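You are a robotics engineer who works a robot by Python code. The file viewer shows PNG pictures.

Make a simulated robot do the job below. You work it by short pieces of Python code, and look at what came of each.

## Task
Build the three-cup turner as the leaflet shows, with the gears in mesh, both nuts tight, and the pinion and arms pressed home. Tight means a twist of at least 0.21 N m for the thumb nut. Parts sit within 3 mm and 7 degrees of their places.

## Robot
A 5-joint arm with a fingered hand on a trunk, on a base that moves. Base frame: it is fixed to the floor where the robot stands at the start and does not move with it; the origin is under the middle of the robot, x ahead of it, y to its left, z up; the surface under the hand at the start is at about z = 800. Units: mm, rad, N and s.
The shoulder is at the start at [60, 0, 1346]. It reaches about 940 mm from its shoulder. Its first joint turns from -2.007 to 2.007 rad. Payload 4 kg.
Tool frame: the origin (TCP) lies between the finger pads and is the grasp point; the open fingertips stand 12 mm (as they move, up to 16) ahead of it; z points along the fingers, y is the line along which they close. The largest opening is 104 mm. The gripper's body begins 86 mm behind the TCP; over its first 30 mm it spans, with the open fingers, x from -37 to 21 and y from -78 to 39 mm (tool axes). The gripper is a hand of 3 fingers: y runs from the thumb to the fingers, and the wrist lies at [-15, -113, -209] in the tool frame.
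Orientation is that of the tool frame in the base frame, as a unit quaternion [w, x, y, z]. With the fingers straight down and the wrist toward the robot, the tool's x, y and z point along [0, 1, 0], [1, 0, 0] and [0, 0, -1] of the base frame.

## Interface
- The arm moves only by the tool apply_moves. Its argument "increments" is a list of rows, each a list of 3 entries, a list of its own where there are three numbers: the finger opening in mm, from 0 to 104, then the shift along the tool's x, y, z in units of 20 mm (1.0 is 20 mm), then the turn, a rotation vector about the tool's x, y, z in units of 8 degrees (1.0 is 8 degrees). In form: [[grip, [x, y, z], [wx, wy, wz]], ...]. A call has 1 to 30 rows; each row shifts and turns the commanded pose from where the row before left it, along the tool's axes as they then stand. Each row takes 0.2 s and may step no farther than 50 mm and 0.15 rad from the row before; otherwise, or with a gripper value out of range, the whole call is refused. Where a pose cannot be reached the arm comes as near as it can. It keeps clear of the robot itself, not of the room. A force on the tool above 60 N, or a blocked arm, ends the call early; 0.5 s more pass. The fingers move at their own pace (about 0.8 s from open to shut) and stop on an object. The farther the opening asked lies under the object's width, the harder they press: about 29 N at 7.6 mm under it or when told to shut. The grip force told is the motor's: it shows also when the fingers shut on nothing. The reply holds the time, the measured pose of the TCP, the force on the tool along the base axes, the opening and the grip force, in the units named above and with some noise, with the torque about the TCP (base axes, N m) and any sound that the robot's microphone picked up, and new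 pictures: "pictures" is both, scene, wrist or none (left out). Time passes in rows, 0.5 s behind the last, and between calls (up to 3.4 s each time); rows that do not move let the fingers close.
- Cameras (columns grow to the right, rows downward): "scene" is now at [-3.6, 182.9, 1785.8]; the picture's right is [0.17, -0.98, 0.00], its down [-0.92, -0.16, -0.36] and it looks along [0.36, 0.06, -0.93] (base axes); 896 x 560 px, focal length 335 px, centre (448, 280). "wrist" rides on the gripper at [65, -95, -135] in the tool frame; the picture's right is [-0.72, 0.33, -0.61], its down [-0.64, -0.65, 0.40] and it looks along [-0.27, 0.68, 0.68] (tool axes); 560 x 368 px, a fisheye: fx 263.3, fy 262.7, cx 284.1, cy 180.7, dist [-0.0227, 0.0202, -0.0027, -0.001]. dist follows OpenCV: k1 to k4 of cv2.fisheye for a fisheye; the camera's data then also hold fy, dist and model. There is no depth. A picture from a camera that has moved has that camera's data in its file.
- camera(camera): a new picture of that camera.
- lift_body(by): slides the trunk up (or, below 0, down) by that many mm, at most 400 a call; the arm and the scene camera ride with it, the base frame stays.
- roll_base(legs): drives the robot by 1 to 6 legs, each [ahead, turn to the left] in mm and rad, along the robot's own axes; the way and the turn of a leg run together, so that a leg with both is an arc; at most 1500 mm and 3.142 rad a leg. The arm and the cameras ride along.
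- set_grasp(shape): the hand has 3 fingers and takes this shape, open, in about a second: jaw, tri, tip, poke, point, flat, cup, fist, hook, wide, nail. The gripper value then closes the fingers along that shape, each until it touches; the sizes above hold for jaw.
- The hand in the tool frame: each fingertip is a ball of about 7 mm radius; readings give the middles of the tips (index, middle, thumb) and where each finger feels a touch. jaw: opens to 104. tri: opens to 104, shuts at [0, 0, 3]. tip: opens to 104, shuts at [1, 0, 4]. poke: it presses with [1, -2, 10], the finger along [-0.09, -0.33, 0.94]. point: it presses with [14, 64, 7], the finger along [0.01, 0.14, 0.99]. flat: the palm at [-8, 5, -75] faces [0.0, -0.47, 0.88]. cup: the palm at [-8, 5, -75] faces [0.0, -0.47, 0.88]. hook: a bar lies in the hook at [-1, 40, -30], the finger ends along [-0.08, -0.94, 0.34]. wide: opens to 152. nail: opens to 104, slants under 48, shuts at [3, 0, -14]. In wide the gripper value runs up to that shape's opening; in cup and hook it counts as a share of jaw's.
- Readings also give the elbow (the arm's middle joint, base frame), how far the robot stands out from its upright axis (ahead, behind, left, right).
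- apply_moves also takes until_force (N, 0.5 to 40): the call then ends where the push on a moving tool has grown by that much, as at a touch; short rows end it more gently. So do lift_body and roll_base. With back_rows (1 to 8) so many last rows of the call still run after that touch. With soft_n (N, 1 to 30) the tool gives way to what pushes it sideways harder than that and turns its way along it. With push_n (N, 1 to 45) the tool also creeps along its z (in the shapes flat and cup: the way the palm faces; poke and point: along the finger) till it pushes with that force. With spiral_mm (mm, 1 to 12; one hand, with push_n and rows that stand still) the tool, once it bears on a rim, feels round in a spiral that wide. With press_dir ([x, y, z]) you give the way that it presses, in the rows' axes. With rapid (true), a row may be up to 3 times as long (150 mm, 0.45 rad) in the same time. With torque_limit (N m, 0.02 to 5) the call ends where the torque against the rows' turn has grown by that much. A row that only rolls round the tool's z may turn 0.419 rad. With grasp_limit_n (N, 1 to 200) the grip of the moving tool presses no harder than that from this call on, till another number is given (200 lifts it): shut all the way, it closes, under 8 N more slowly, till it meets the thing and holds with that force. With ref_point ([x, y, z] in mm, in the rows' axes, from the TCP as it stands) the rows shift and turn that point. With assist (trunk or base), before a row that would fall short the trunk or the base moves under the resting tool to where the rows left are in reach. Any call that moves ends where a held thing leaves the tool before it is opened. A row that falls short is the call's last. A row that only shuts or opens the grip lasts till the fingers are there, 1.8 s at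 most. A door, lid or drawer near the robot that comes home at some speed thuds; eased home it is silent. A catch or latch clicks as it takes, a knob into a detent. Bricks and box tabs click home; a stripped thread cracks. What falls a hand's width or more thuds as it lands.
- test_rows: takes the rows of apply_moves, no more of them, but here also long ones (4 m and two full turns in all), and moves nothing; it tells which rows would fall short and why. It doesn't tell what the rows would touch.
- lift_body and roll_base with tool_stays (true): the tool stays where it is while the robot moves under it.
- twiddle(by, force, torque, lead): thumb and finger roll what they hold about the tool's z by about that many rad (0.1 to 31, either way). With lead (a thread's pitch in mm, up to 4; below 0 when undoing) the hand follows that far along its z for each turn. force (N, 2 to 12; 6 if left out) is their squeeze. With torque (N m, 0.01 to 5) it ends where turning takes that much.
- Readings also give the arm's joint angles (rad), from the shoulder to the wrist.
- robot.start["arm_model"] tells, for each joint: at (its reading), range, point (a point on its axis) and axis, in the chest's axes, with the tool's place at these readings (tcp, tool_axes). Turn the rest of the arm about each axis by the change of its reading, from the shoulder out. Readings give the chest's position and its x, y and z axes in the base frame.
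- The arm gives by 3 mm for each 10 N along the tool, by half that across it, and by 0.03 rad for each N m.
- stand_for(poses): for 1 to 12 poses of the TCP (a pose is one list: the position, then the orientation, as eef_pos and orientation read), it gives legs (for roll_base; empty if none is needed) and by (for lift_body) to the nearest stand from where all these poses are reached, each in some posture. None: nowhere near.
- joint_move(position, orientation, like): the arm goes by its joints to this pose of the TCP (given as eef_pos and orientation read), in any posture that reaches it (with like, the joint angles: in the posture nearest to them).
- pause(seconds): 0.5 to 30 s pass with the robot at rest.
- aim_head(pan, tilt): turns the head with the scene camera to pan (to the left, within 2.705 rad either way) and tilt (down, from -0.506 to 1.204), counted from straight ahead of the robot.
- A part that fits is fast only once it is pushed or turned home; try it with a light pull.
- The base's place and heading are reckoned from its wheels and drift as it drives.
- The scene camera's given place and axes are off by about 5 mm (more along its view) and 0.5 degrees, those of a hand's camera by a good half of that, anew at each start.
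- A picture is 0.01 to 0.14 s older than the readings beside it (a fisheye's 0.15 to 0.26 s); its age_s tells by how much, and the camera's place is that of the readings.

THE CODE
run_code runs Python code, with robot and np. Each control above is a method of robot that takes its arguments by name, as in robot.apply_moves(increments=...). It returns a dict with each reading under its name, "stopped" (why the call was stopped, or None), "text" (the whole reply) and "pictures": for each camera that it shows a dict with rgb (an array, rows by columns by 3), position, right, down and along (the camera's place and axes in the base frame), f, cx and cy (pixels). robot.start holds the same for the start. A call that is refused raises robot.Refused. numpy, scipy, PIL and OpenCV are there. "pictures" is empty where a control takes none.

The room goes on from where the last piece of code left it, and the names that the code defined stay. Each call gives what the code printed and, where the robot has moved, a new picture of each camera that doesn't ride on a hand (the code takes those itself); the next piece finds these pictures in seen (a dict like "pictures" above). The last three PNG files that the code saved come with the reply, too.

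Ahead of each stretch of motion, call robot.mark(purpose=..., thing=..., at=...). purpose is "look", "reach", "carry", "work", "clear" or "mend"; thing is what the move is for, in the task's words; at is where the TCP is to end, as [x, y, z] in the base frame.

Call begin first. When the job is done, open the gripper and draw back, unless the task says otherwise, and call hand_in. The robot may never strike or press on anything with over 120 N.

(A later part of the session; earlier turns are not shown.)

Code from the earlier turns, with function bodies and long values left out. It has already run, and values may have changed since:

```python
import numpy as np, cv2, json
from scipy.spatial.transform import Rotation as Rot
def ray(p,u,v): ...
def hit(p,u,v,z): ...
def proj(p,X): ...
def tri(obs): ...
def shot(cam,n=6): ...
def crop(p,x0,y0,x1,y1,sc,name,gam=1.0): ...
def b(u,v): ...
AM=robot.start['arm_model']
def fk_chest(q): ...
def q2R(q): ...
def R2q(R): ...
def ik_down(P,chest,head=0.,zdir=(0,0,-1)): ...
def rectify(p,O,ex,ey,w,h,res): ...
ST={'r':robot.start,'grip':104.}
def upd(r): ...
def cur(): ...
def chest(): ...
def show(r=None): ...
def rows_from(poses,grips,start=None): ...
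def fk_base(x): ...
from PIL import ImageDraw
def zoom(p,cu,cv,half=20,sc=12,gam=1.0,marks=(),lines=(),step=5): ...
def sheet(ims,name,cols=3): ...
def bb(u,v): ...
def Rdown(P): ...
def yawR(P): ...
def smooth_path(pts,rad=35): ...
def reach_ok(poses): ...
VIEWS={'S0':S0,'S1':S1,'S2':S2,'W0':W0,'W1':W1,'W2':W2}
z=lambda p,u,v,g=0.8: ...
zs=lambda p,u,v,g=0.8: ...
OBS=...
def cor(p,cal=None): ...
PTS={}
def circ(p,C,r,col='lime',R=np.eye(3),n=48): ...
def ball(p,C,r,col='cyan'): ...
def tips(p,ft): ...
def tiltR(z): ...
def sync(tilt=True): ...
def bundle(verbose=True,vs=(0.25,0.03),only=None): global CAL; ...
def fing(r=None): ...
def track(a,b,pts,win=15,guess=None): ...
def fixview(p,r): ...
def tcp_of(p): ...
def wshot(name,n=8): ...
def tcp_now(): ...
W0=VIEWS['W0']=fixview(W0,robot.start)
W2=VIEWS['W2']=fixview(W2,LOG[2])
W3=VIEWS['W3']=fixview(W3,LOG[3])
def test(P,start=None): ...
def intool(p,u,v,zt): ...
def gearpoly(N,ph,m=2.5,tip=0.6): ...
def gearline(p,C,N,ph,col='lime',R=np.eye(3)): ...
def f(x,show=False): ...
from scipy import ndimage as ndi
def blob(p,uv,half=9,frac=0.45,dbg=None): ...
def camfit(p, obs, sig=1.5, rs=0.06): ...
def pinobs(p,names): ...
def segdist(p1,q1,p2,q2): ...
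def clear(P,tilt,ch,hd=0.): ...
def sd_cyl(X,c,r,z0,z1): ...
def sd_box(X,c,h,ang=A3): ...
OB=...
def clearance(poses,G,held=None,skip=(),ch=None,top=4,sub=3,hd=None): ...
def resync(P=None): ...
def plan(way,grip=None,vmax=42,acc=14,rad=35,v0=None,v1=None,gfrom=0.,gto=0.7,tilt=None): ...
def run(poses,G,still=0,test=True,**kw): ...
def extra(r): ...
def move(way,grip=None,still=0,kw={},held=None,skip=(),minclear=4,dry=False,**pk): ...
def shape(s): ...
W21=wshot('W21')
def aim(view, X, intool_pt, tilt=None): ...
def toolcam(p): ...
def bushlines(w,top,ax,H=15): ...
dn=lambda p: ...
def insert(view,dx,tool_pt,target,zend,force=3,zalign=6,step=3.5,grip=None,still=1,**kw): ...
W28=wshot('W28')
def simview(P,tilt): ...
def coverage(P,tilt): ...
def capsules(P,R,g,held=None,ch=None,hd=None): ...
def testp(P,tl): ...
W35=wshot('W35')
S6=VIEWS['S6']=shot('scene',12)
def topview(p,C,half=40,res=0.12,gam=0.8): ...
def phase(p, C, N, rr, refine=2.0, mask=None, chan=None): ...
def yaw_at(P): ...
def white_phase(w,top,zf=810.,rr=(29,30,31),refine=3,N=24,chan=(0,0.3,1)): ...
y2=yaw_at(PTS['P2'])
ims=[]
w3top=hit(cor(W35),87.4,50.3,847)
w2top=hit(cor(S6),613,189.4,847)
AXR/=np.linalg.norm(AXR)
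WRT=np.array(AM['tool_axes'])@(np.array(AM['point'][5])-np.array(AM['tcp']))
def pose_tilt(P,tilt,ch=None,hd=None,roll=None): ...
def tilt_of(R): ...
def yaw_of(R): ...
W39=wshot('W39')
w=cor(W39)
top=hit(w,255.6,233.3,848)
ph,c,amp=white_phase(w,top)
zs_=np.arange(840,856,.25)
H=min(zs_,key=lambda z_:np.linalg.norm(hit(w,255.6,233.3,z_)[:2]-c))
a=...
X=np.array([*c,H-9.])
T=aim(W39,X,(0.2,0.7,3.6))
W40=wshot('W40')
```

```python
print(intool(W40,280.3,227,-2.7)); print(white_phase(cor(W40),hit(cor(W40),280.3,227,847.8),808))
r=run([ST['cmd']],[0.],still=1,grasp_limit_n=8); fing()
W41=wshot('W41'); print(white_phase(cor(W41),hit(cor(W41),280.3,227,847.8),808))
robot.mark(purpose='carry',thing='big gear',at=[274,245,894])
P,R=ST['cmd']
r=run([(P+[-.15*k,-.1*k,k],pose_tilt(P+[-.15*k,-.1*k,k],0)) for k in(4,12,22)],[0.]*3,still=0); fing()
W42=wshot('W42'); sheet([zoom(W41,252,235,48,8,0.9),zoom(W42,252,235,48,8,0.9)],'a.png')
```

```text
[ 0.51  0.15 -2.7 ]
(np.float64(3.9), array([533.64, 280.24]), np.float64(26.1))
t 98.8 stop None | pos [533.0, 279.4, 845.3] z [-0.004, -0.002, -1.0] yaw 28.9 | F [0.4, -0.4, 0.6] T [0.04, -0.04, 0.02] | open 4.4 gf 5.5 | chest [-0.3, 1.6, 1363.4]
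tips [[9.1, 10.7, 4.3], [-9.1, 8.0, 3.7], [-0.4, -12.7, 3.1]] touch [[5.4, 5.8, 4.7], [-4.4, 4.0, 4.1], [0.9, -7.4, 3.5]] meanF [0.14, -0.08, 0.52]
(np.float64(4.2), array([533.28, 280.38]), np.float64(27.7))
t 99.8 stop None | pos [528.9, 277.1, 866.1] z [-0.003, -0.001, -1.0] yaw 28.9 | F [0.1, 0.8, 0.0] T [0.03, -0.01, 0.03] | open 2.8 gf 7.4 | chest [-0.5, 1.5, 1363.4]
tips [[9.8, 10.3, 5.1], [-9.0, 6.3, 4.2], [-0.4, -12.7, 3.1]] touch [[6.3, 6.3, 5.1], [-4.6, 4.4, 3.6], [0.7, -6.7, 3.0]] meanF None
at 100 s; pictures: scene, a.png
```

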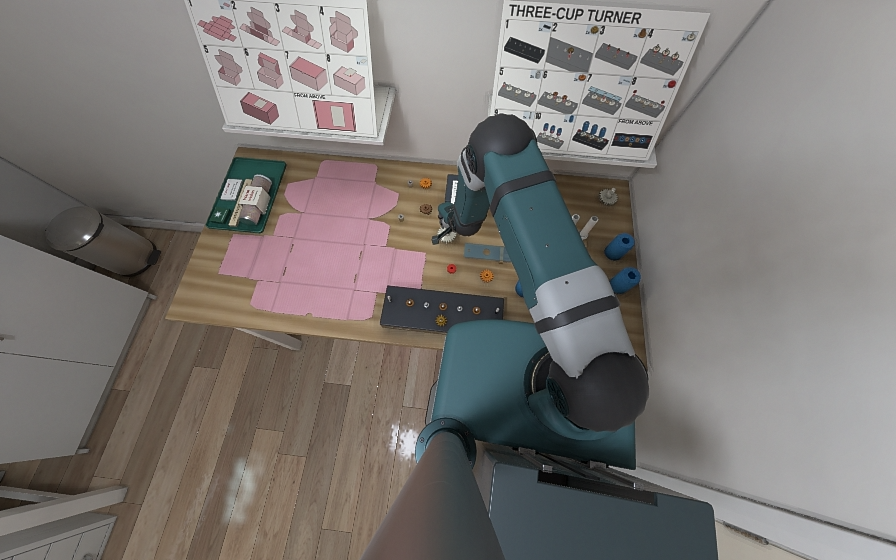

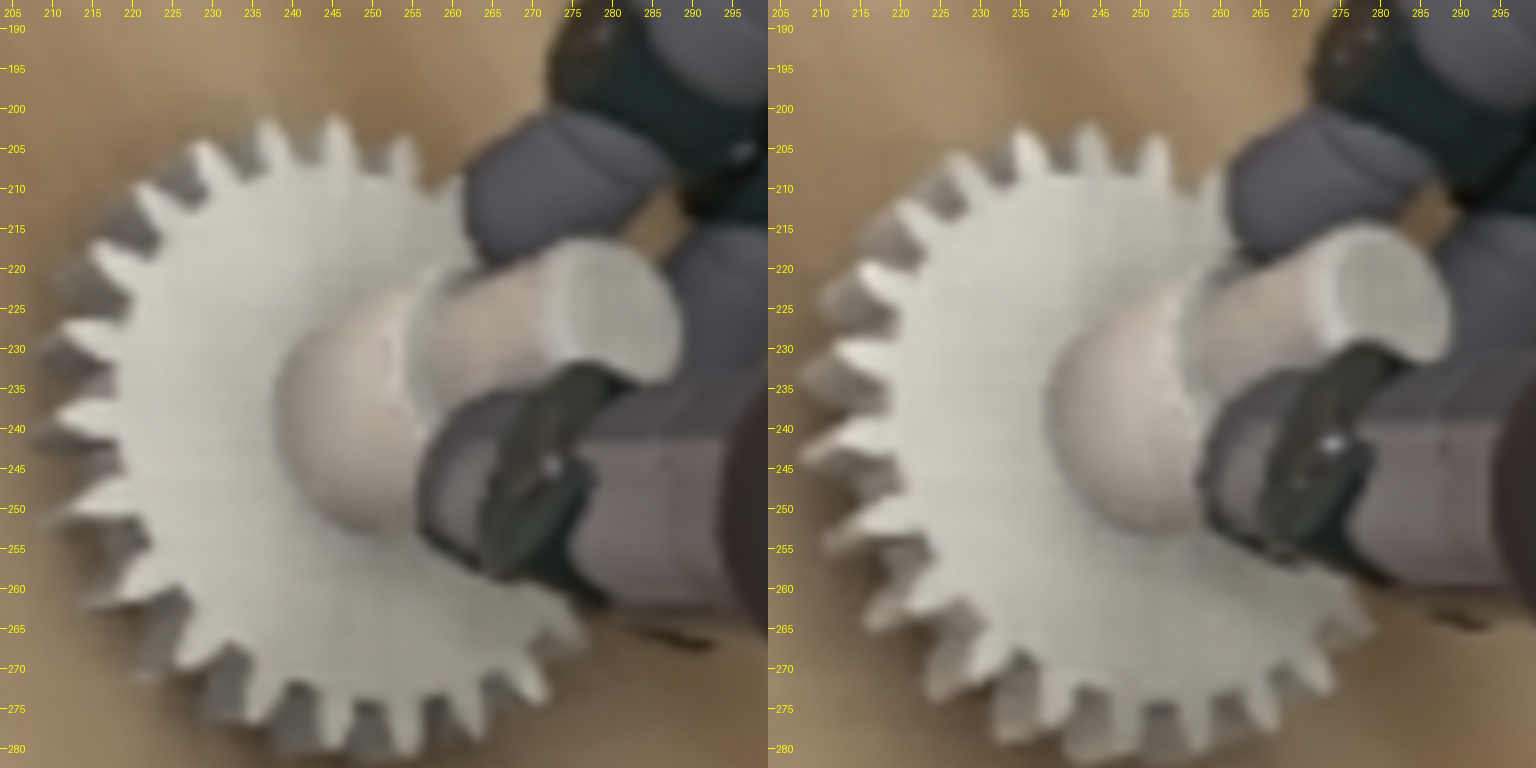

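```python
del OB['w1']
def gearfit(p,w,C0,N,ph0=None,top=None,rr=None,chan=(0,0.3,1),mask=None,sign=1,zs=0.0,tilt0=(0,0),fit_tilt=False):
    # centre, tilt and phase of a gear's top face; w: camera, C0: first guess (its z is kept)
    rp=1.25*N; rr=rr or (rp-1,rp,rp+1); a=np.linspace(0,2*np.pi,24*N,endpoint=False)
    g=ndi.gaussian_filter(p['rgb'].astype(np.float32)@np.array(chan,np.float32),0.3)*sign
    def harm(x,parts=False):
        Rt=Rot.from_rotvec([x[2],x[3],0]).as_matrix(); C=np.array([x[0],x[1],C0[2]]); tot=0
        for r_ in rr:
            uv=proj(w,C+np.c_[r_*np.cos(a),r_*np.sin(a),0*a]@Rt.T); v=ndi.map_coordinates(g,[uv[:,1],uv[:,0]],order=3,mode='nearest',prefilter=False)
            v=v-ndi.uniform_filter1d(v,24,mode='wrap'); tot=tot+(m*v*np.exp(1j*N*a))
        return tot.sum()/m.sum()/len(rr)
    m=np.ones(len(a)) if mask is None else mask(np.degrees(a)).astype(float)
    from scipy.optimize import minimize
    tl=np.array(tilt0,float); gs=np.arange(-3,3.01,.5)
    c=max((np.array(C0[:2])+[i,j] for i in gs for j in gs),key=lambda q:abs(harm([*q,*tl])))
    for it in range(3):
        c=minimize(lambda q:-abs(harm([*q,*tl])),c,method='Nelder-Mead',options=dict(initial_simplex=[c,c+[.4,0],c+[0,.4]],xatol=.02)).x
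        if top is None: break
        T_=hit(w,*top[0],C0[2]+top[1]); d=(T_[:2]-c)/top[1]; tl=np.array([-d[1],d[0]])
    h=harm([*c,*tl]); ph=np.degrees(np.angle(h))/N%(360/N)
    print('gear centre',c,'z',round(C0[2],1),'tilt deg',np.degrees(tl),'phase',round(ph,1),'amp',round(abs(h),1))
    return np.array([*c,C0[2]]),Rot.from_rotvec([*tl,0]).as_matrix(),ph
def facing(w,C,lo=-0.3):
    d=np.array(w['position'])[:2]-np.array(C[:2]); az=np.degrees(np.arctan2(d[1],d[0])); return lambda a: np.cos(np.radians(a-az))>lo
HW=((0,0,41),(0,0,41),5)
r=move([(520,273,915),(400,255,935),(275,245.5,924)],held=HW,still=1,minclear=8,vmax=36); fing()
W43=wshot('W43'); w,dx=camfit(W43,pinobs(W43,['P1','I1']))
crop(W43,120,60,400,368,4,'a.png',0.8)
```

```text
clear: [('pins', (15, 'held', [277.0, 246.0, 924.0])), ('bushes', (15, 'held', [279.0, 246.0, 924.0])), ('pinion', (29, 'held', [275.0, 246.0, 924.0])), ('base', (31, 'held', [279.0, 246.0, 924.0]))]
t 102.4 stop None | pos [276.6, 243.6, 923.2] z [0.002, -0.001, -1.0] yaw 45.7 | F [-0.2, -0.7, -0.2] T [0.01, 0.02, 0.0] | open 4.2 gf 8.0 | chest [-0.3, 1.6, 1363.5]
tips [[9.8, 10.3, 5.1], [-10.0, 7.1, 2.5], [0.0, -10.4, 2.4]] touch [[6.7, 7.0, 3.5], [-4.6, 3.4, 2.6], [1.6, -6.2, 2.9]] meanF None
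P1 [204.71 143.88] 6.7; I1 [217.9  190.89] 7.3; cam shift [ 0.32 -0.09  0.38  0.01 -0.   -0.01] res px [ 0.2 -0.1 -0.2  0.1]
at 102 s; pictures: scene, a.png
```

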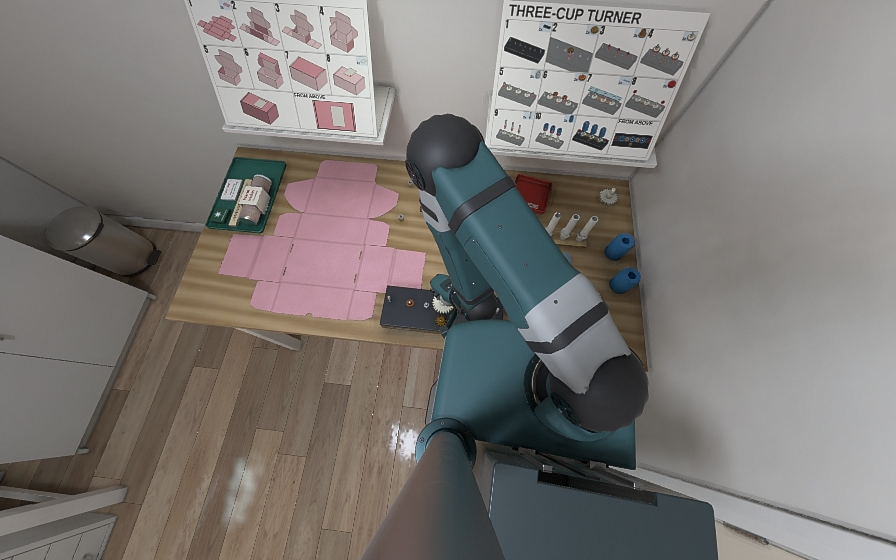

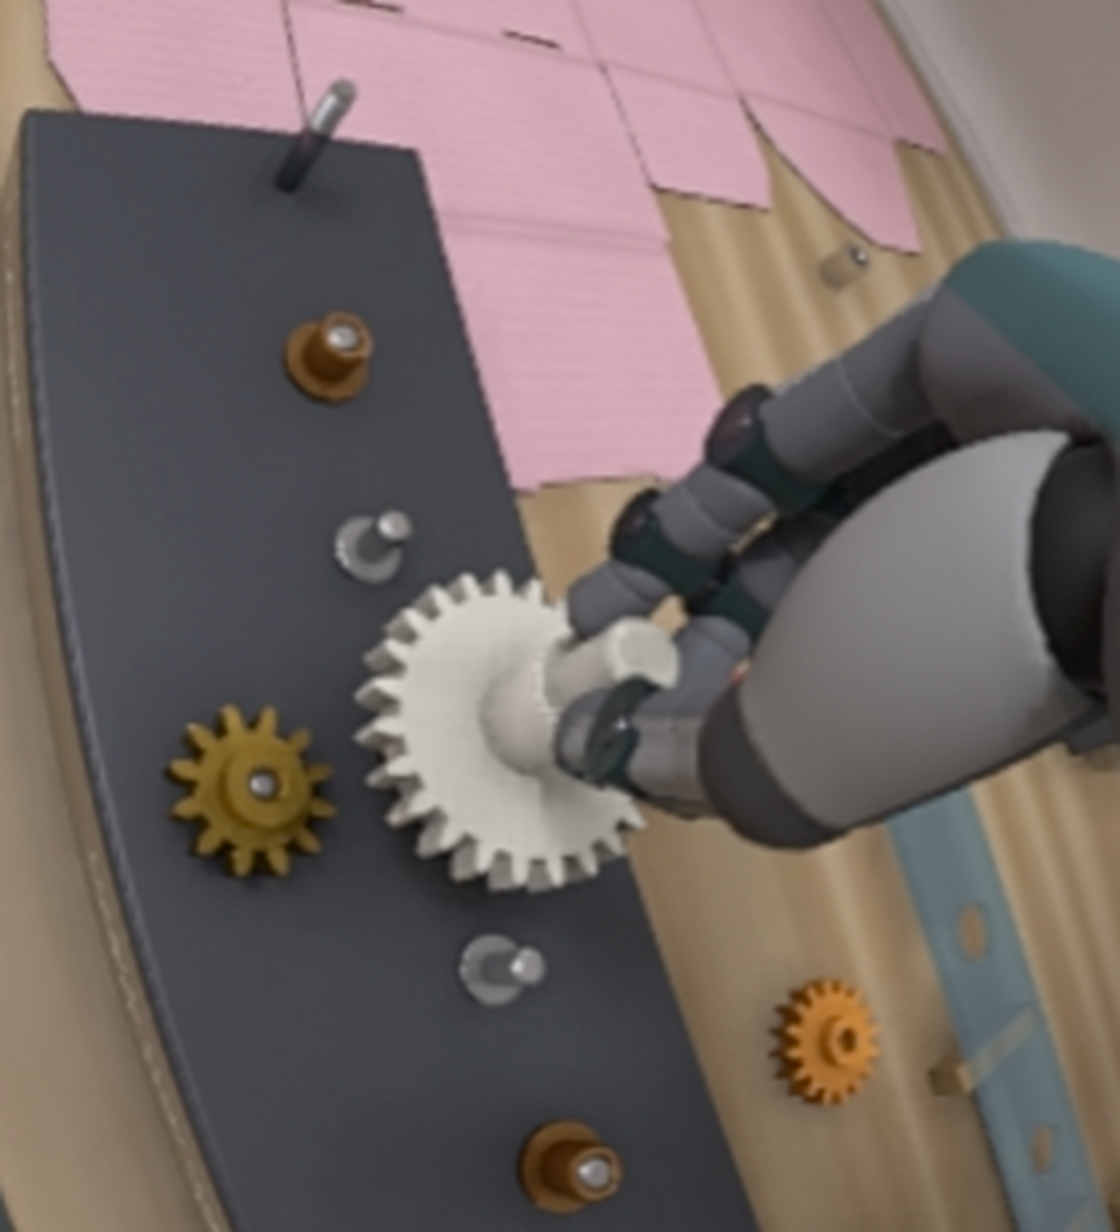

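```python
PTS['I2']=np.array([276.55,194.85,863.9])
w,dx=camfit(W43,pinobs(W43,['P1','I1','I2','P3','M']))
P,R=tcp_of(W43); Pt=P+dx[:3]
pc,_,pph=gearfit(W43,w,np.array([229.5,242.6,859.]),12,rr=(14.5,15.5,16.3),chan=(1,0,-1))
C0=Pt+R@[0,0,37.3]
C,Rt,ph=gearfit(W43,w,C0,24,top=((280.8,222.8),39.7),mask=facing(w,C0))
print('in tool',R.T@(C-Pt),'bottom',C+Rt@[0,0,-8])
sheet([zoom(W43,250,238,48,12,0.9,lines=[gearline(w,C,24,np.radians(ph),'blue',Rt),gearline(w,C+Rt@[0,0,-8],24,np.radians(ph),'red',Rt),circ(w,C+Rt@[0,0,39.7],6.5,R=Rt),circ(w,C+Rt@[0,0,20],10,R=Rt),circ(w,C,10,R=Rt)]),
 zoom(W43,182,257,28,16,0.7,lines=[gearline(w,pc,12,np.radians(pph),'blue')])],'a.png')
```

```text
P1 [204.71 143.88] 6.7; I1 [217.9  190.89] 7.3; I2 [251.26 301.01] 8.1; P3 [268.37 352.61] 7.8; M [184.6  255.75] 5.2; cam shift [-0.14 -0.15  0.31  0.07  0.01 -0.13] res px [ 0.4 -0.1  0.1 -0.  -0.4  0.2 -0.4  0.3  0.3 -0.3]
gear centre [229.21 242.  ] z 859.0 tilt deg [0. 0.] phase 6.9 amp 13.2
gear centre [278.22 243.83] z 886.2 tilt deg [-3.95 -0.55] phase 7.9 amp 33.0
in tool [-0.94  1.63 37.3 ] bottom [278.3  243.28 878.18]
at 102 s; pictures: none, as the robot has not moved
```

View /workdir/runs/start0/a.png

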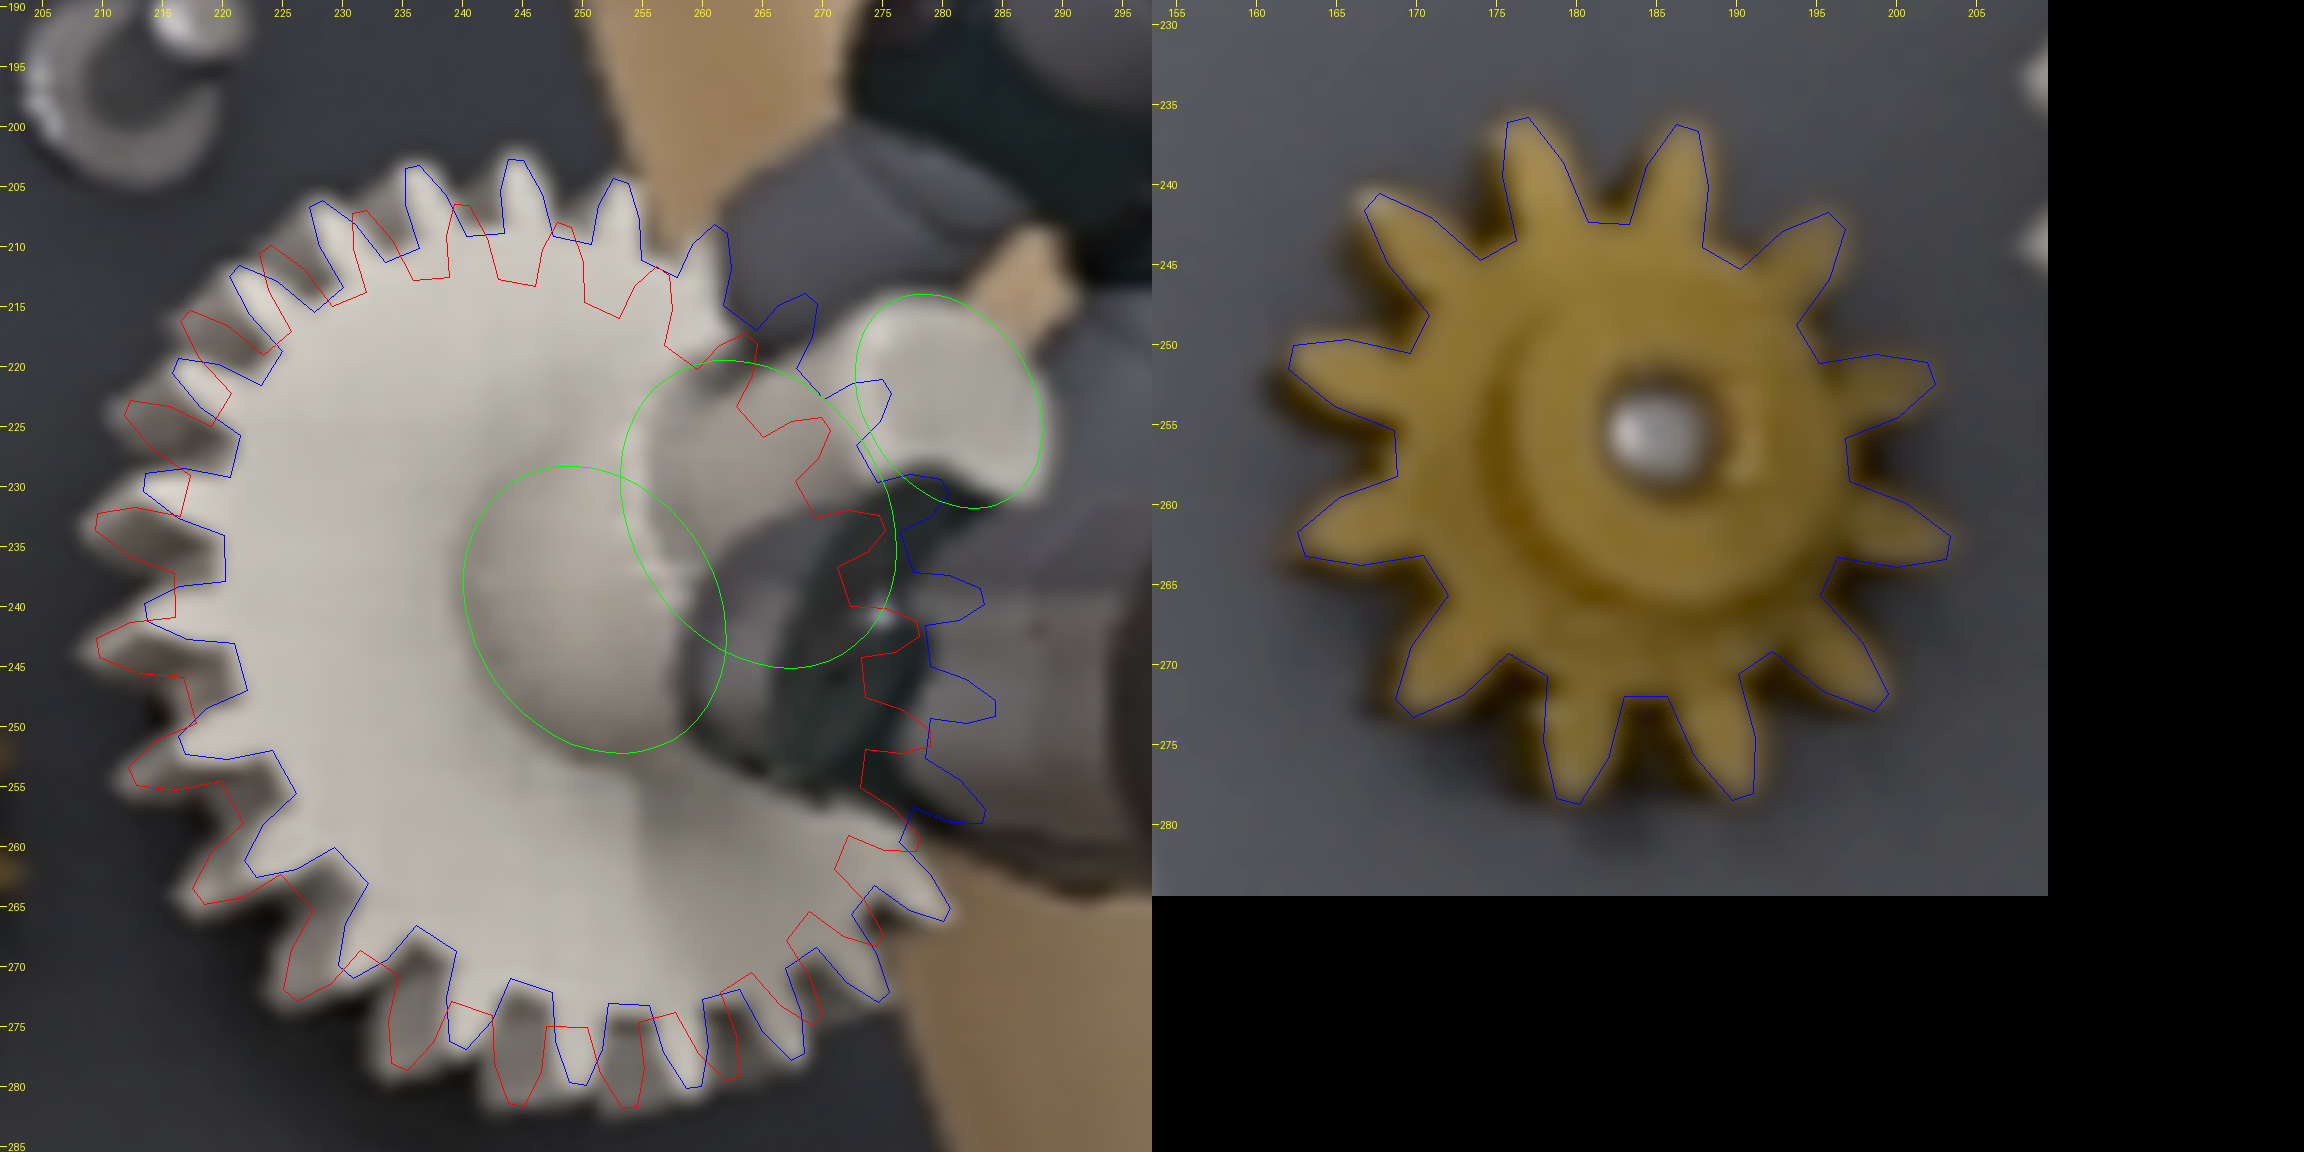

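```python
GB=R.T@(C+Rt@[0,0,-8]-Pt); print(GB)
def goto_part(view,dx,tool_pt,target,tilt=None,roll=None,n=3,still=1,grip=None,**kw):
    P,R=tcp_of(view); Pc,Rc=ST['cmd']; t0,r0=ST['tilt'],ST.get('roll',0.); t1=t0 if tilt is None else tilt; r1=r0 if roll is None else roll
    E=R@pose_tilt(Pc,t0,roll=r0).T   # measured against nominal orientation
    T=np.array(target,float)-R@np.array(tool_pt)
    for _ in range(3): T=np.array(target,float)-E@pose_tilt(T,t1,roll=r1)@np.array(tool_pt)
    T=Pc+(T-(P+dx[:3])); s=(1-np.cos(np.pi*np.arange(1,n+1)/n))/4+np.arange(1,n+1)/n/2
    poses=[]
    for k in s:
        kk=min(1,k*1.4); Q=np.r_[Pc[:2]+(T-Pc)[:2]*kk,Pc[2]+(T-Pc)[2]*k]; poses.append((Q,pose_tilt(Q,t0+(t1-t0)*kk,roll=r0+(r1-r0)*kk)))
    g=ST['grip'] if grip is None else grip
    r=run(poses,[g]*n,still=still,**kw); ST['roll']=r1; return r
r=goto_part(W43,dx,GB,[274.0,244.9,865.5],tilt=2.4,n=4); fing()
W44=wshot('W44'); w,dx=camfit(W44,pinobs(W44,['P1','I1','I2','P3','M']))
P,R=tcp_of(W44); Pt=P+dx[:3]; C0=Pt+R@[-0.9,1.6,37.3]
C,Rt,ph=gearfit(W44,w,C0,24,top=((280.8,222.8),39.7),mask=facing(w,C0)); print('bottom',C+Rt@[0,0,-8])
sheet([zoom(W44,238,238,65,11,0.9,lines=[gearline(w,C,24,np.radians(ph),'blue',Rt),circ(w,C+Rt@[0,0,39.7],6.5,R=Rt),gearline(w,[229.5,242.6,859],12,np.radians(6.8),'blue')])],'a.png')
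```

```text
[-1.37  1.28 45.28]
t 103.4 stop None | pos [271.6, 246.5, 909.5] z [0.029, 0.036, -0.999] yaw 46.4 | F [0.3, 0.1, -0.7] T [0.01, -0.01, -0.03] | open 4.2 gf 8.2 | chest [-0.3, 1.7, 1363.5]
tips [[9.8, 10.3, 5.1], [-10.0, 7.1, 2.5], [0.0, -10.4, 2.4]] touch [[6.3, 6.6, 4.4], [-5.4, 3.6, 2.4], [0.6, -6.1, 3.1]] meanF None
P1 [214.29 143.  ] 7.1; I1 [228.45 190.13] 7.5; I2 [263.68 303.  ] 8.2; P3 [281.4  356.15] 7.9; M [192.39 253.08] 10.4; cam shift [ 0.27 -2.79  2.32  0.05  0.03  0.15] res px [-0.8 -0.9 -0.9 -0.9 -0.7 -0.4 -0.5  0.3  2.5  1.5]
gear centre [274.53 245.84] z 874.8 tilt deg [-2.1  -2.13] phase 8.6 amp 36.6
bottom [274.82 245.55 866.81]
at 103 s; pictures: scene, a.png
```

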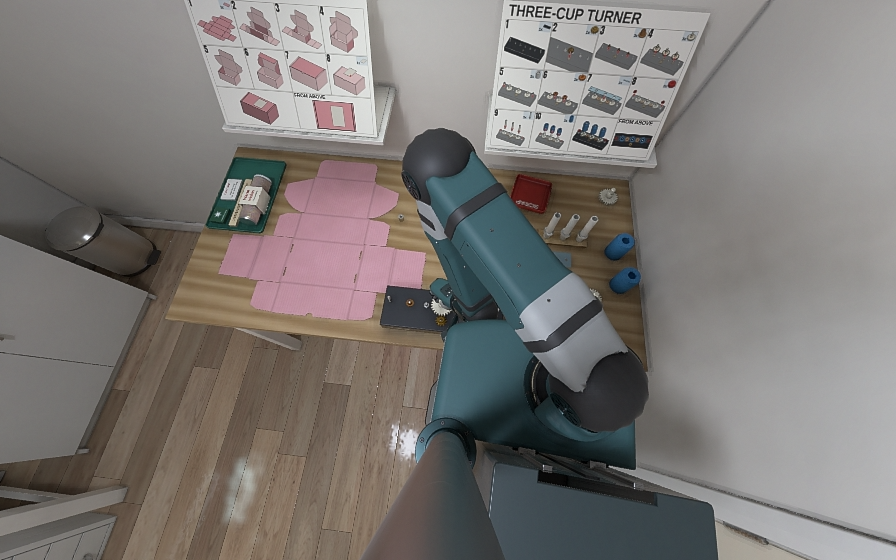

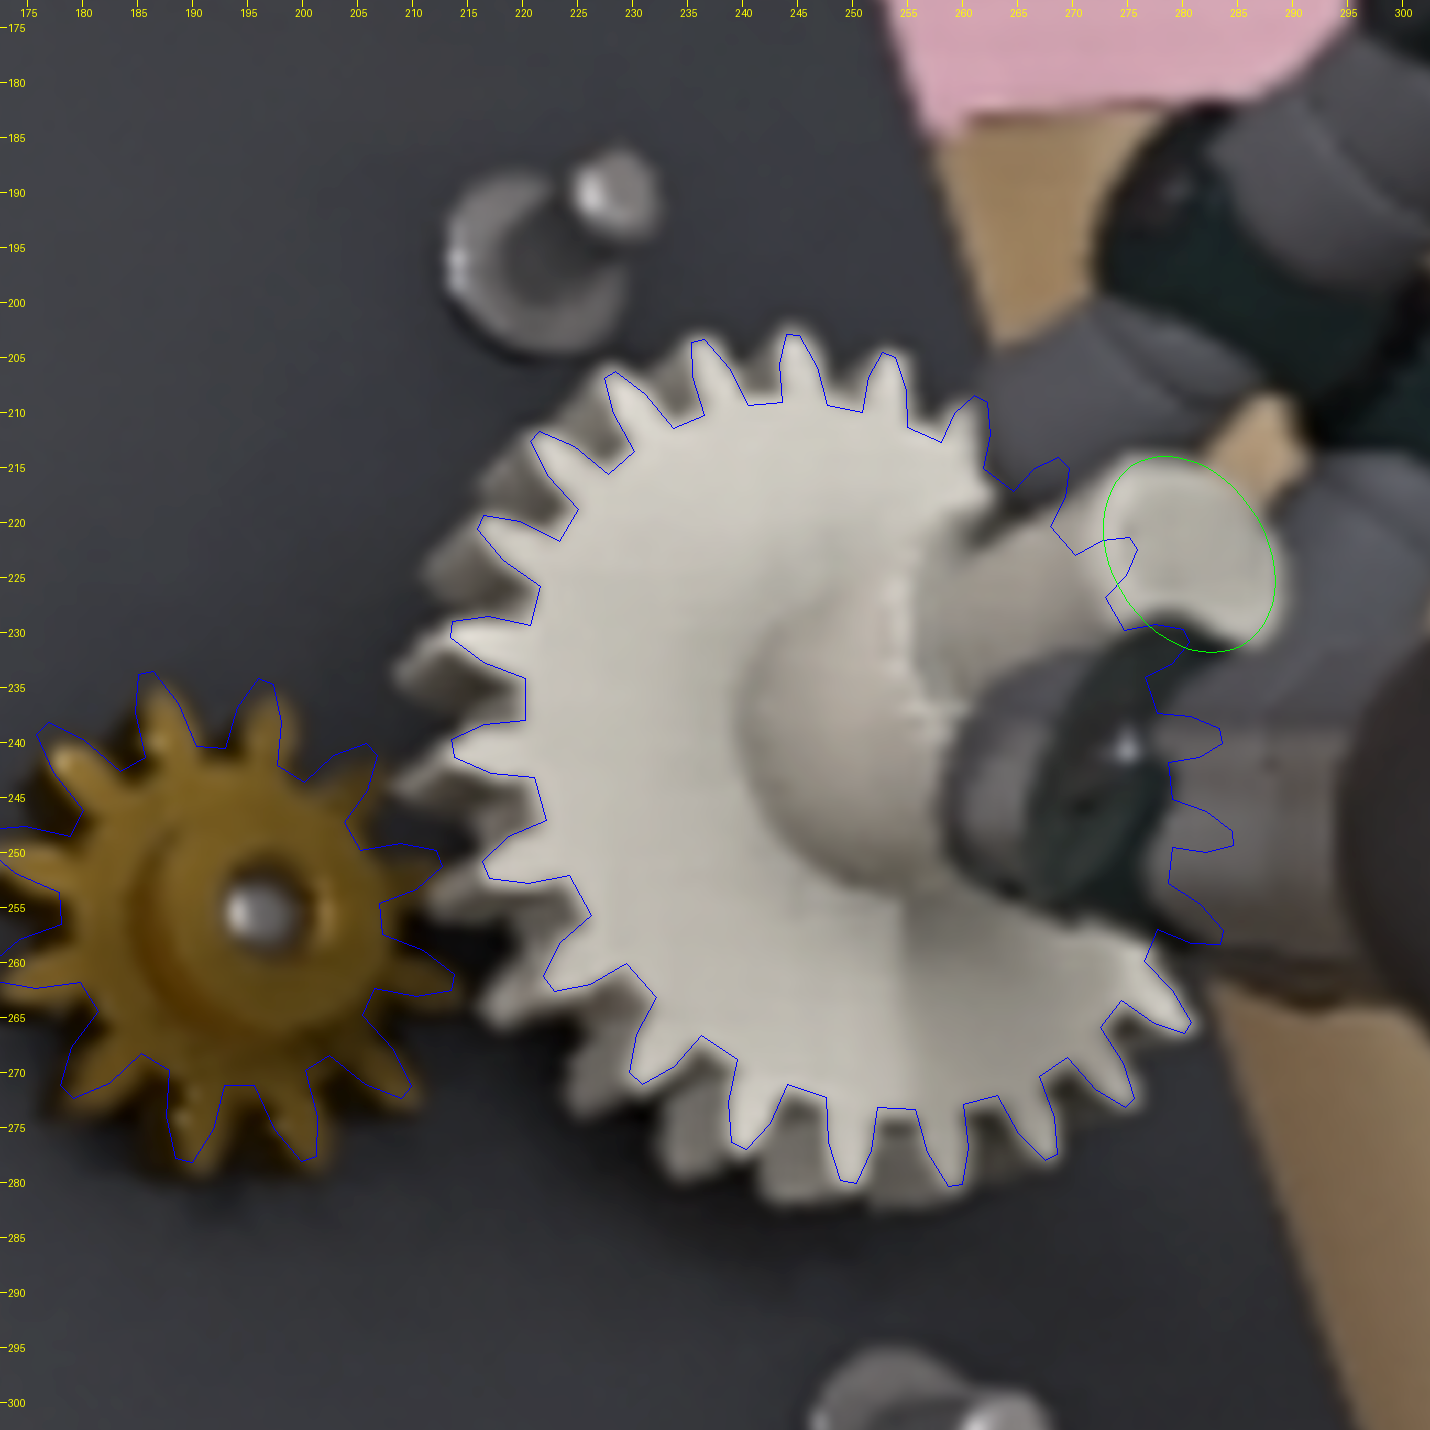

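```python
w,dx=camfit(W44,pinobs(W44,['P1','I1','I2','P3']))
P,R=tcp_of(W44); Pt=P+dx[:3]; C0=Pt+R@[-0.9,1.6,37.3]
C,Rt,ph=gearfit(W44,w,C0,24,top=((280.8,222.8),39.7),mask=facing(w,C0)); print('bottom',C+Rt@[0,0,-8]); GB=R.T@(C+Rt@[0,0,-8]-Pt); print(GB)
pc,_,pph=gearfit(W44,w,np.array([229.5,242.6,859.]),12,rr=(14.5,15.5,16.3),chan=(1,0,-1))
```

```text
P1 [214.29 143.  ] 7.1; I1 [228.45 190.13] 7.5; I2 [263.68 303.  ] 8.2; P3 [281.4  356.15] 7.9; cam shift [-1.05 -1.73  3.05 -0.04 -0.01  0.03] res px [-0.2  0.  -0.1 -0.   0.1 -0.1  0.2  0.2]
gear centre [273.4  246.39] z 875.5 tilt deg [-2.19 -2.15] phase 8.4 amp 36.7
bottom [273.7  246.08 867.54]
[-1.45  1.21 45.28]
gear centre [229.07 242.1 ] z 859.0 tilt deg [0. 0.] phase 6.6 amp 12.0
at 103 s; pictures: none, as the robot has not moved
```

```python
def look(name,pins=None,wait=0.5):
    if wait: upd(robot.pause(seconds=wait)); show()
    v=wshot(name)
    if pins: w,dx=camfit(v,pinobs(v,pins)); return v,w,dx
    return v
W45,w,dx=look('W45',['P1','I1','I2','P3'])
P,R=tcp_of(W45); Pt=P+dx[:3]; C0=Pt+R@[-0.9,1.6,37.3]
C,Rt,ph=gearfit(W45,w,C0,24,top=((280.8,222.8),39.7),mask=facing(w,C0)); print('bottom',C+Rt@[0,0,-8]); GB=R.T@(C+Rt@[0,0,-8]-Pt); print(GB)
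```

```text
t 103.9 stop None | pos [271.7, 246.6, 909.7] z [0.029, 0.036, -0.999] yaw 46.4 | F [0.0, 0.1, -0.1] T [0.05, -0.02, 0.07] | open 4.2 gf 8.0 | chest [-0.3, 1.7, 1363.5]
P1 [214.5  143.17] 6.9; I1 [229.21 190.42] 7.8; I2 [265.4  304.55] 8.4; P3 [283.31 357.13] 8.2; cam shift [-0.93 -0.67  1.16  0.01  0.   -0.05] res px [ 0.2 -0.1  0.   0.1 -0.2 -0.5 -0.   0.5]
gear centre [273.61 247.59] z 873.8 tilt deg [-2.04 -2.09] phase 8.5 amp 36.2
bottom [273.9  247.31 865.84]
[-1.4   1.24 45.28]
at 104 s; pictures: scene
```

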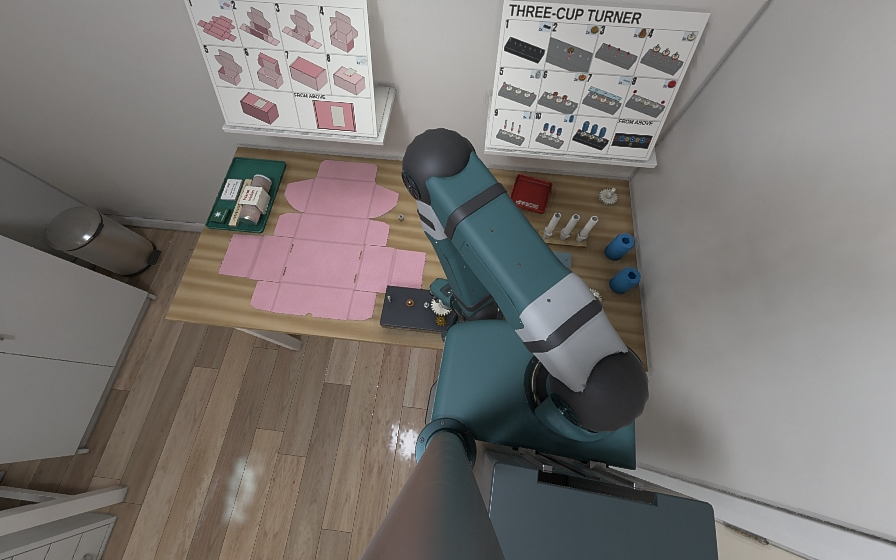

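```python
print(ST['cmd'][0])
r=goto_part(W45,dx,GB,[274.0,244.9,864.0],n=2,still=3)
W46,w,dx=look('W46',['P1','I1','I2','P3'],0); print(ST['cmd'][0])
P,R=tcp_of(W46); Pt=P+dx[:3]; print('bottom',Pt+R@GB)
```

```text
[269.39 245.74 911.23]
t 105.3 stop None | pos [271.6, 242.0, 907.9] z [0.029, 0.034, -0.999] yaw 46.3 | F [0.8, -0.1, 0.0] T [0.01, -0.04, 0.0] | open 2.6 gf 7.6 | chest [-0.4, 1.7, 1363.5]
P1 [215.27 139.47] 6.9; I1 [230.14 186.76] 7.6; I2 [266.51 300.97] 8.2; P3 [284.4  354.77] 7.8; cam shift [-0.94  1.04  0.74  0.03  0.   -0.05] res px [ 0.3  0.  -0.  -0.1 -0.2 -0.2 -0.   0.3]
[269.48 243.36 909.39]
bottom [273.68 244.68 863.48]
at 105 s; pictures: scene
```

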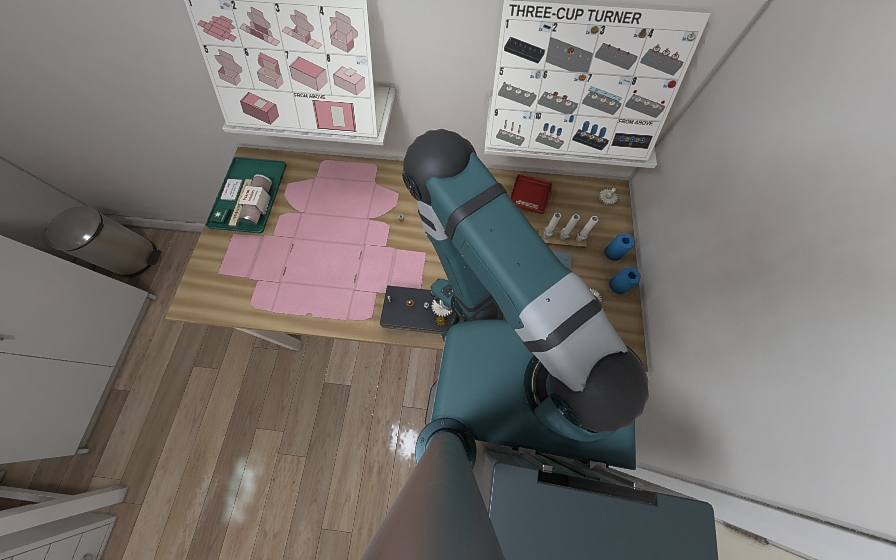

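```python
r=insert(W46,dx,GB,[274.0,244.9,862],847.0,zalign=0,step=2.0); fing()
W47,w,dx=look('W47',['P1','I1','I2'],0.5)
P,R=tcp_of(W47); Pt=P+dx[:3]; C0=Pt+R@[-0.9,1.6,37.3]; print('bottom',Pt+R@GB)
C,Rt,ph=gearfit(W47,w,C0,24,top=((280.8,222.8),39.7),mask=facing(w,C0))
sheet([zoom(W47,240,235,60,11,0.9)],'a.png')
```

```text
bore [273.68 244.68 863.48] delta [ 0.32  0.22 -1.48]
t 106.6 stop stopped in row 4: the force on the tool changed by as much as was asked; the commanded pose now lies on the row's line, as far along as the tool got | pos [271.0, 242.6, 905.2] z [0.029, 0.036, -0.999] yaw 46.3 | F [0.1, 0.0, 1.4] T [0.0, 0.0, 0.03] | open 1.5 gf 7.8 | chest [-0.5, 1.6, 1363.5]
   >> stopped in row 4: the force on the tool changed by as much as was asked; the commanded pose now lies on the row's line, as far along as the tool got
tips [[9.8, 10.3, 5.1], [-9.3, 6.5, 4.2], [0.1, -12.0, 3.6]] touch [[7.5, 7.0, 5.3], [-5.6, 3.1, 4.0], [1.6, -6.0, 4.1]] meanF None
t 107.1 stop None | pos [272.0, 243.8, 905.2] z [0.029, 0.034, -0.999] yaw 46.3 | F [0.2, 0.3, 0.8] T [0.01, 0.01, -0.03] | open 1.5 gf 7.6 | chest [-0.4, 1.6, 1363.5]
P1 [216.22 138.35] 6.8; I1 [231.06 185.77] 7.8; I2 [267.8 300.7] 8.0; cam shift [-1.13 -0.42  1.02  0.02  0.   -0.02] res px [ 0.2 -0.1  0.  -0.  -0.2  0.1]
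bottom [274.03 244.8  861.24]
gear centre [272.69 246.06] z 869.2 tilt deg [-0.83 -0.65] phase 7.7 amp 35.4
at 107 s; pictures: scene, a.png
```

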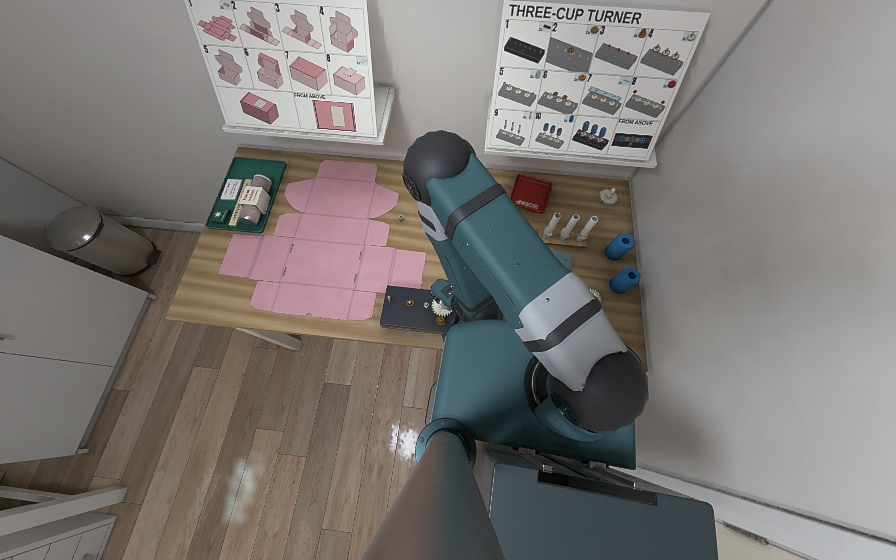

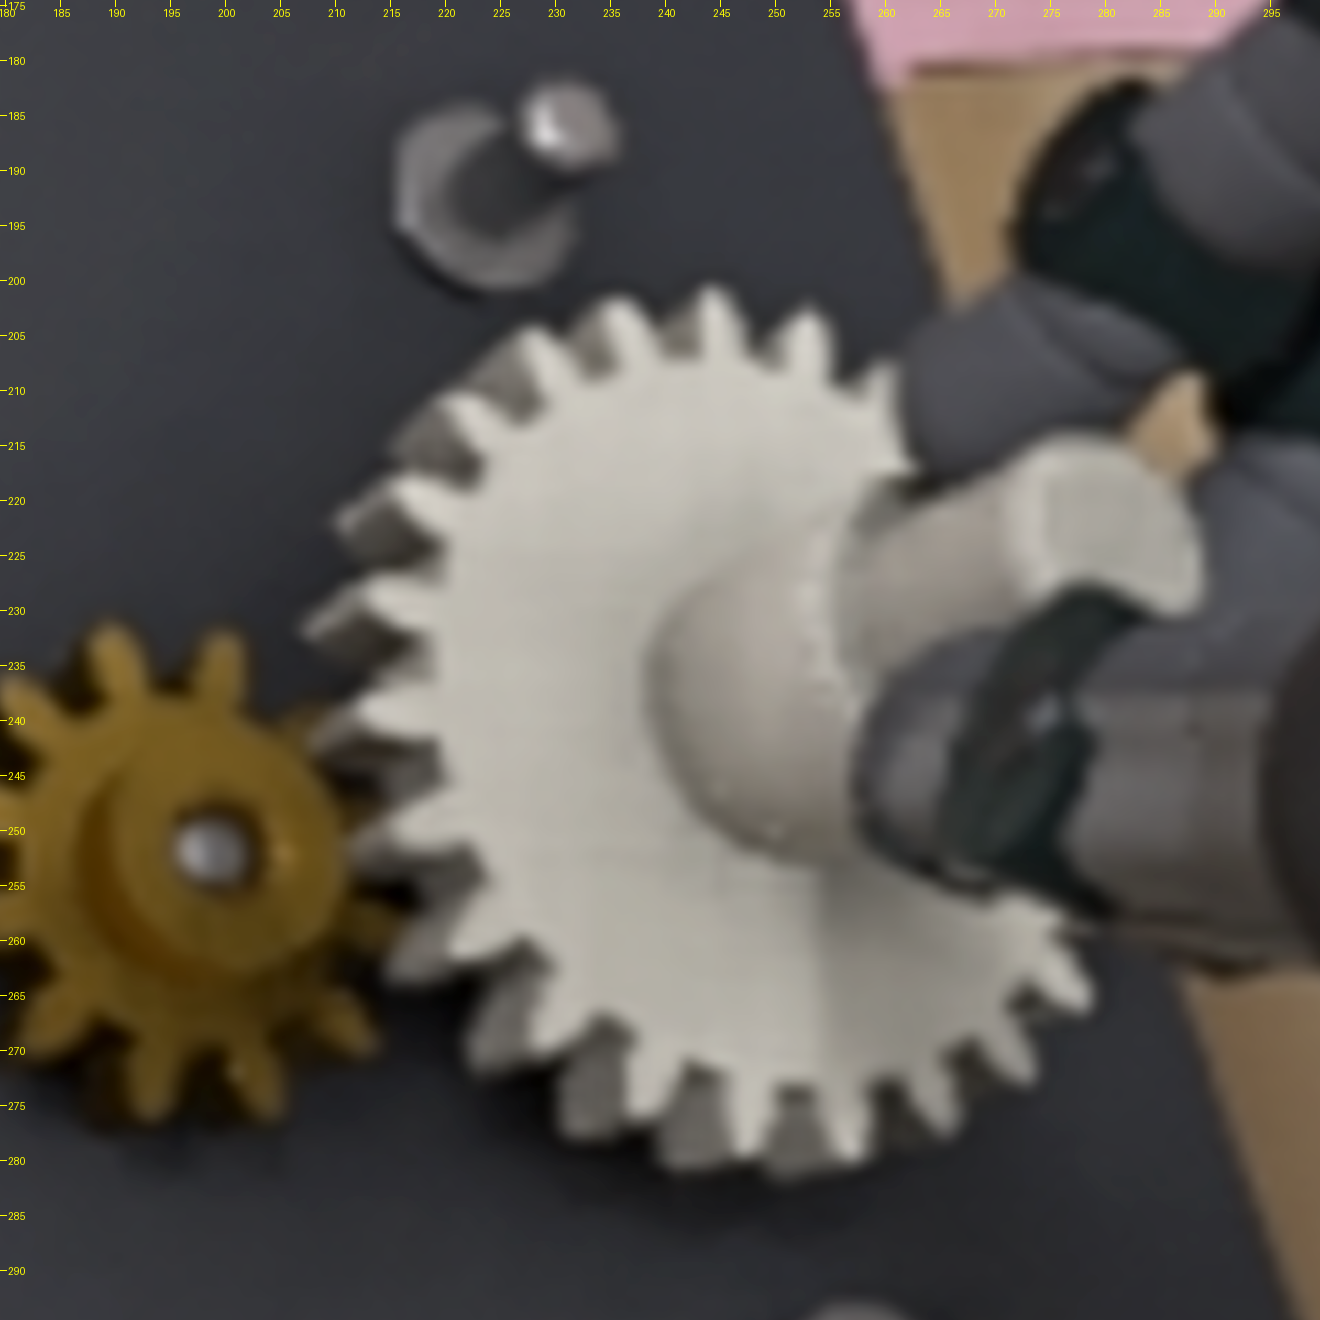

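```python
pc,_,pph=gearfit(W47,w,np.array([229.5,242.6,859.]),12,rr=(14.5,15.5,16.3),chan=(1,0,-1),mask=lambda a:np.cos(np.radians(a))<0.6)
def meshview(w,cen,half,res,gears,gam=0.7):
    im=topview(w,cen,half,res,gam); d=ImageDraw.Draw(im)
    for C_,N,ph_,col in gears:
        g=gearpoly(N,np.radians(ph_))+np.array(C_[:2]); d.line([((cen[1]+half-y_)/res,(cen[0]+half-x_)/res) for x_,y_ in g],fill=col)
    return im
Cb=C+Rt@[0,0,-8]
sheet([meshview(w,(243,244,860.3),22,0.055,[]),meshview(w,(243,244,860.3),22,0.055,[(pc,12,pph,'lime'),(Cb,24,ph,'red')])],'a.png')
```

```text
gear centre [229.51 242.2 ] z 859.0 tilt deg [0. 0.] phase 6.6 amp 13.1
at 107 s; pictures: a.png
```

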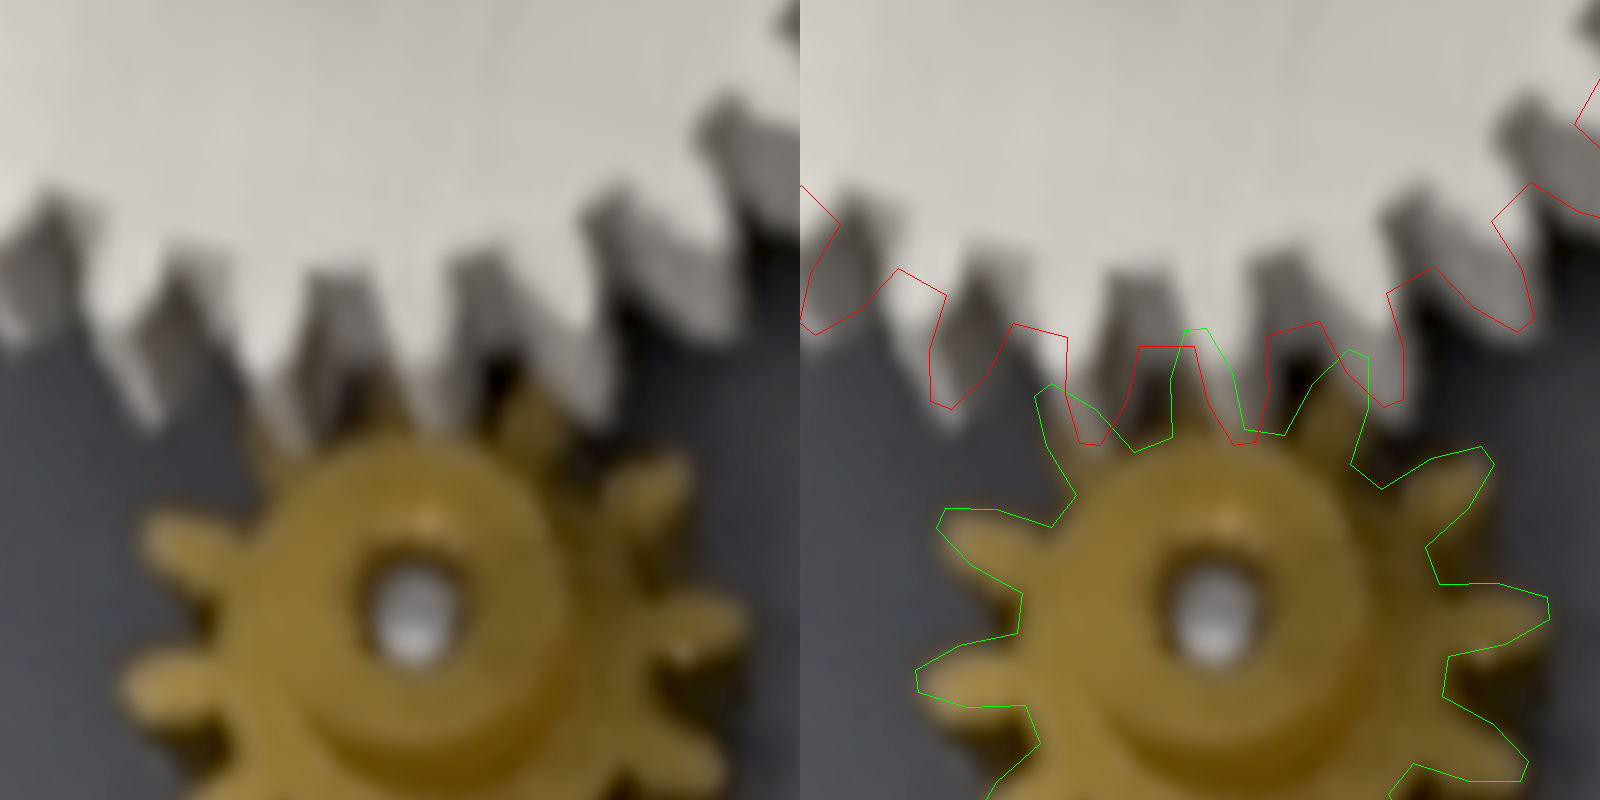

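```python
C0=Pt+R@[-0.9,1.6,35.3]
C,Rt,ph=gearfit(W47,w,C0,24,top=((280.2,222.3),39.7),mask=facing(w,C0)); Cb=C+Rt@[0,0,-10]; print('bottom',Cb); GB=R.T@(Cb-Pt); print(GB)
sheet([zoom(W47,250,238,48,12,0.9,lines=[gearline(w,C,24,np.radians(ph),'blue',Rt),gearline(w,Cb,24,np.radians(ph),'red',Rt),circ(w,C+Rt@[0,0,39.7],6.5,R=Rt)])],'a.png')
```

```text
gear centre [271.51 245.56] z 871.2 tilt deg [-1.39 -2.25] phase 7.2 amp 34.9
bottom [271.9  245.31 861.24]
[ 0.5   0.14 45.24]
at 107 s; pictures: a.png
```

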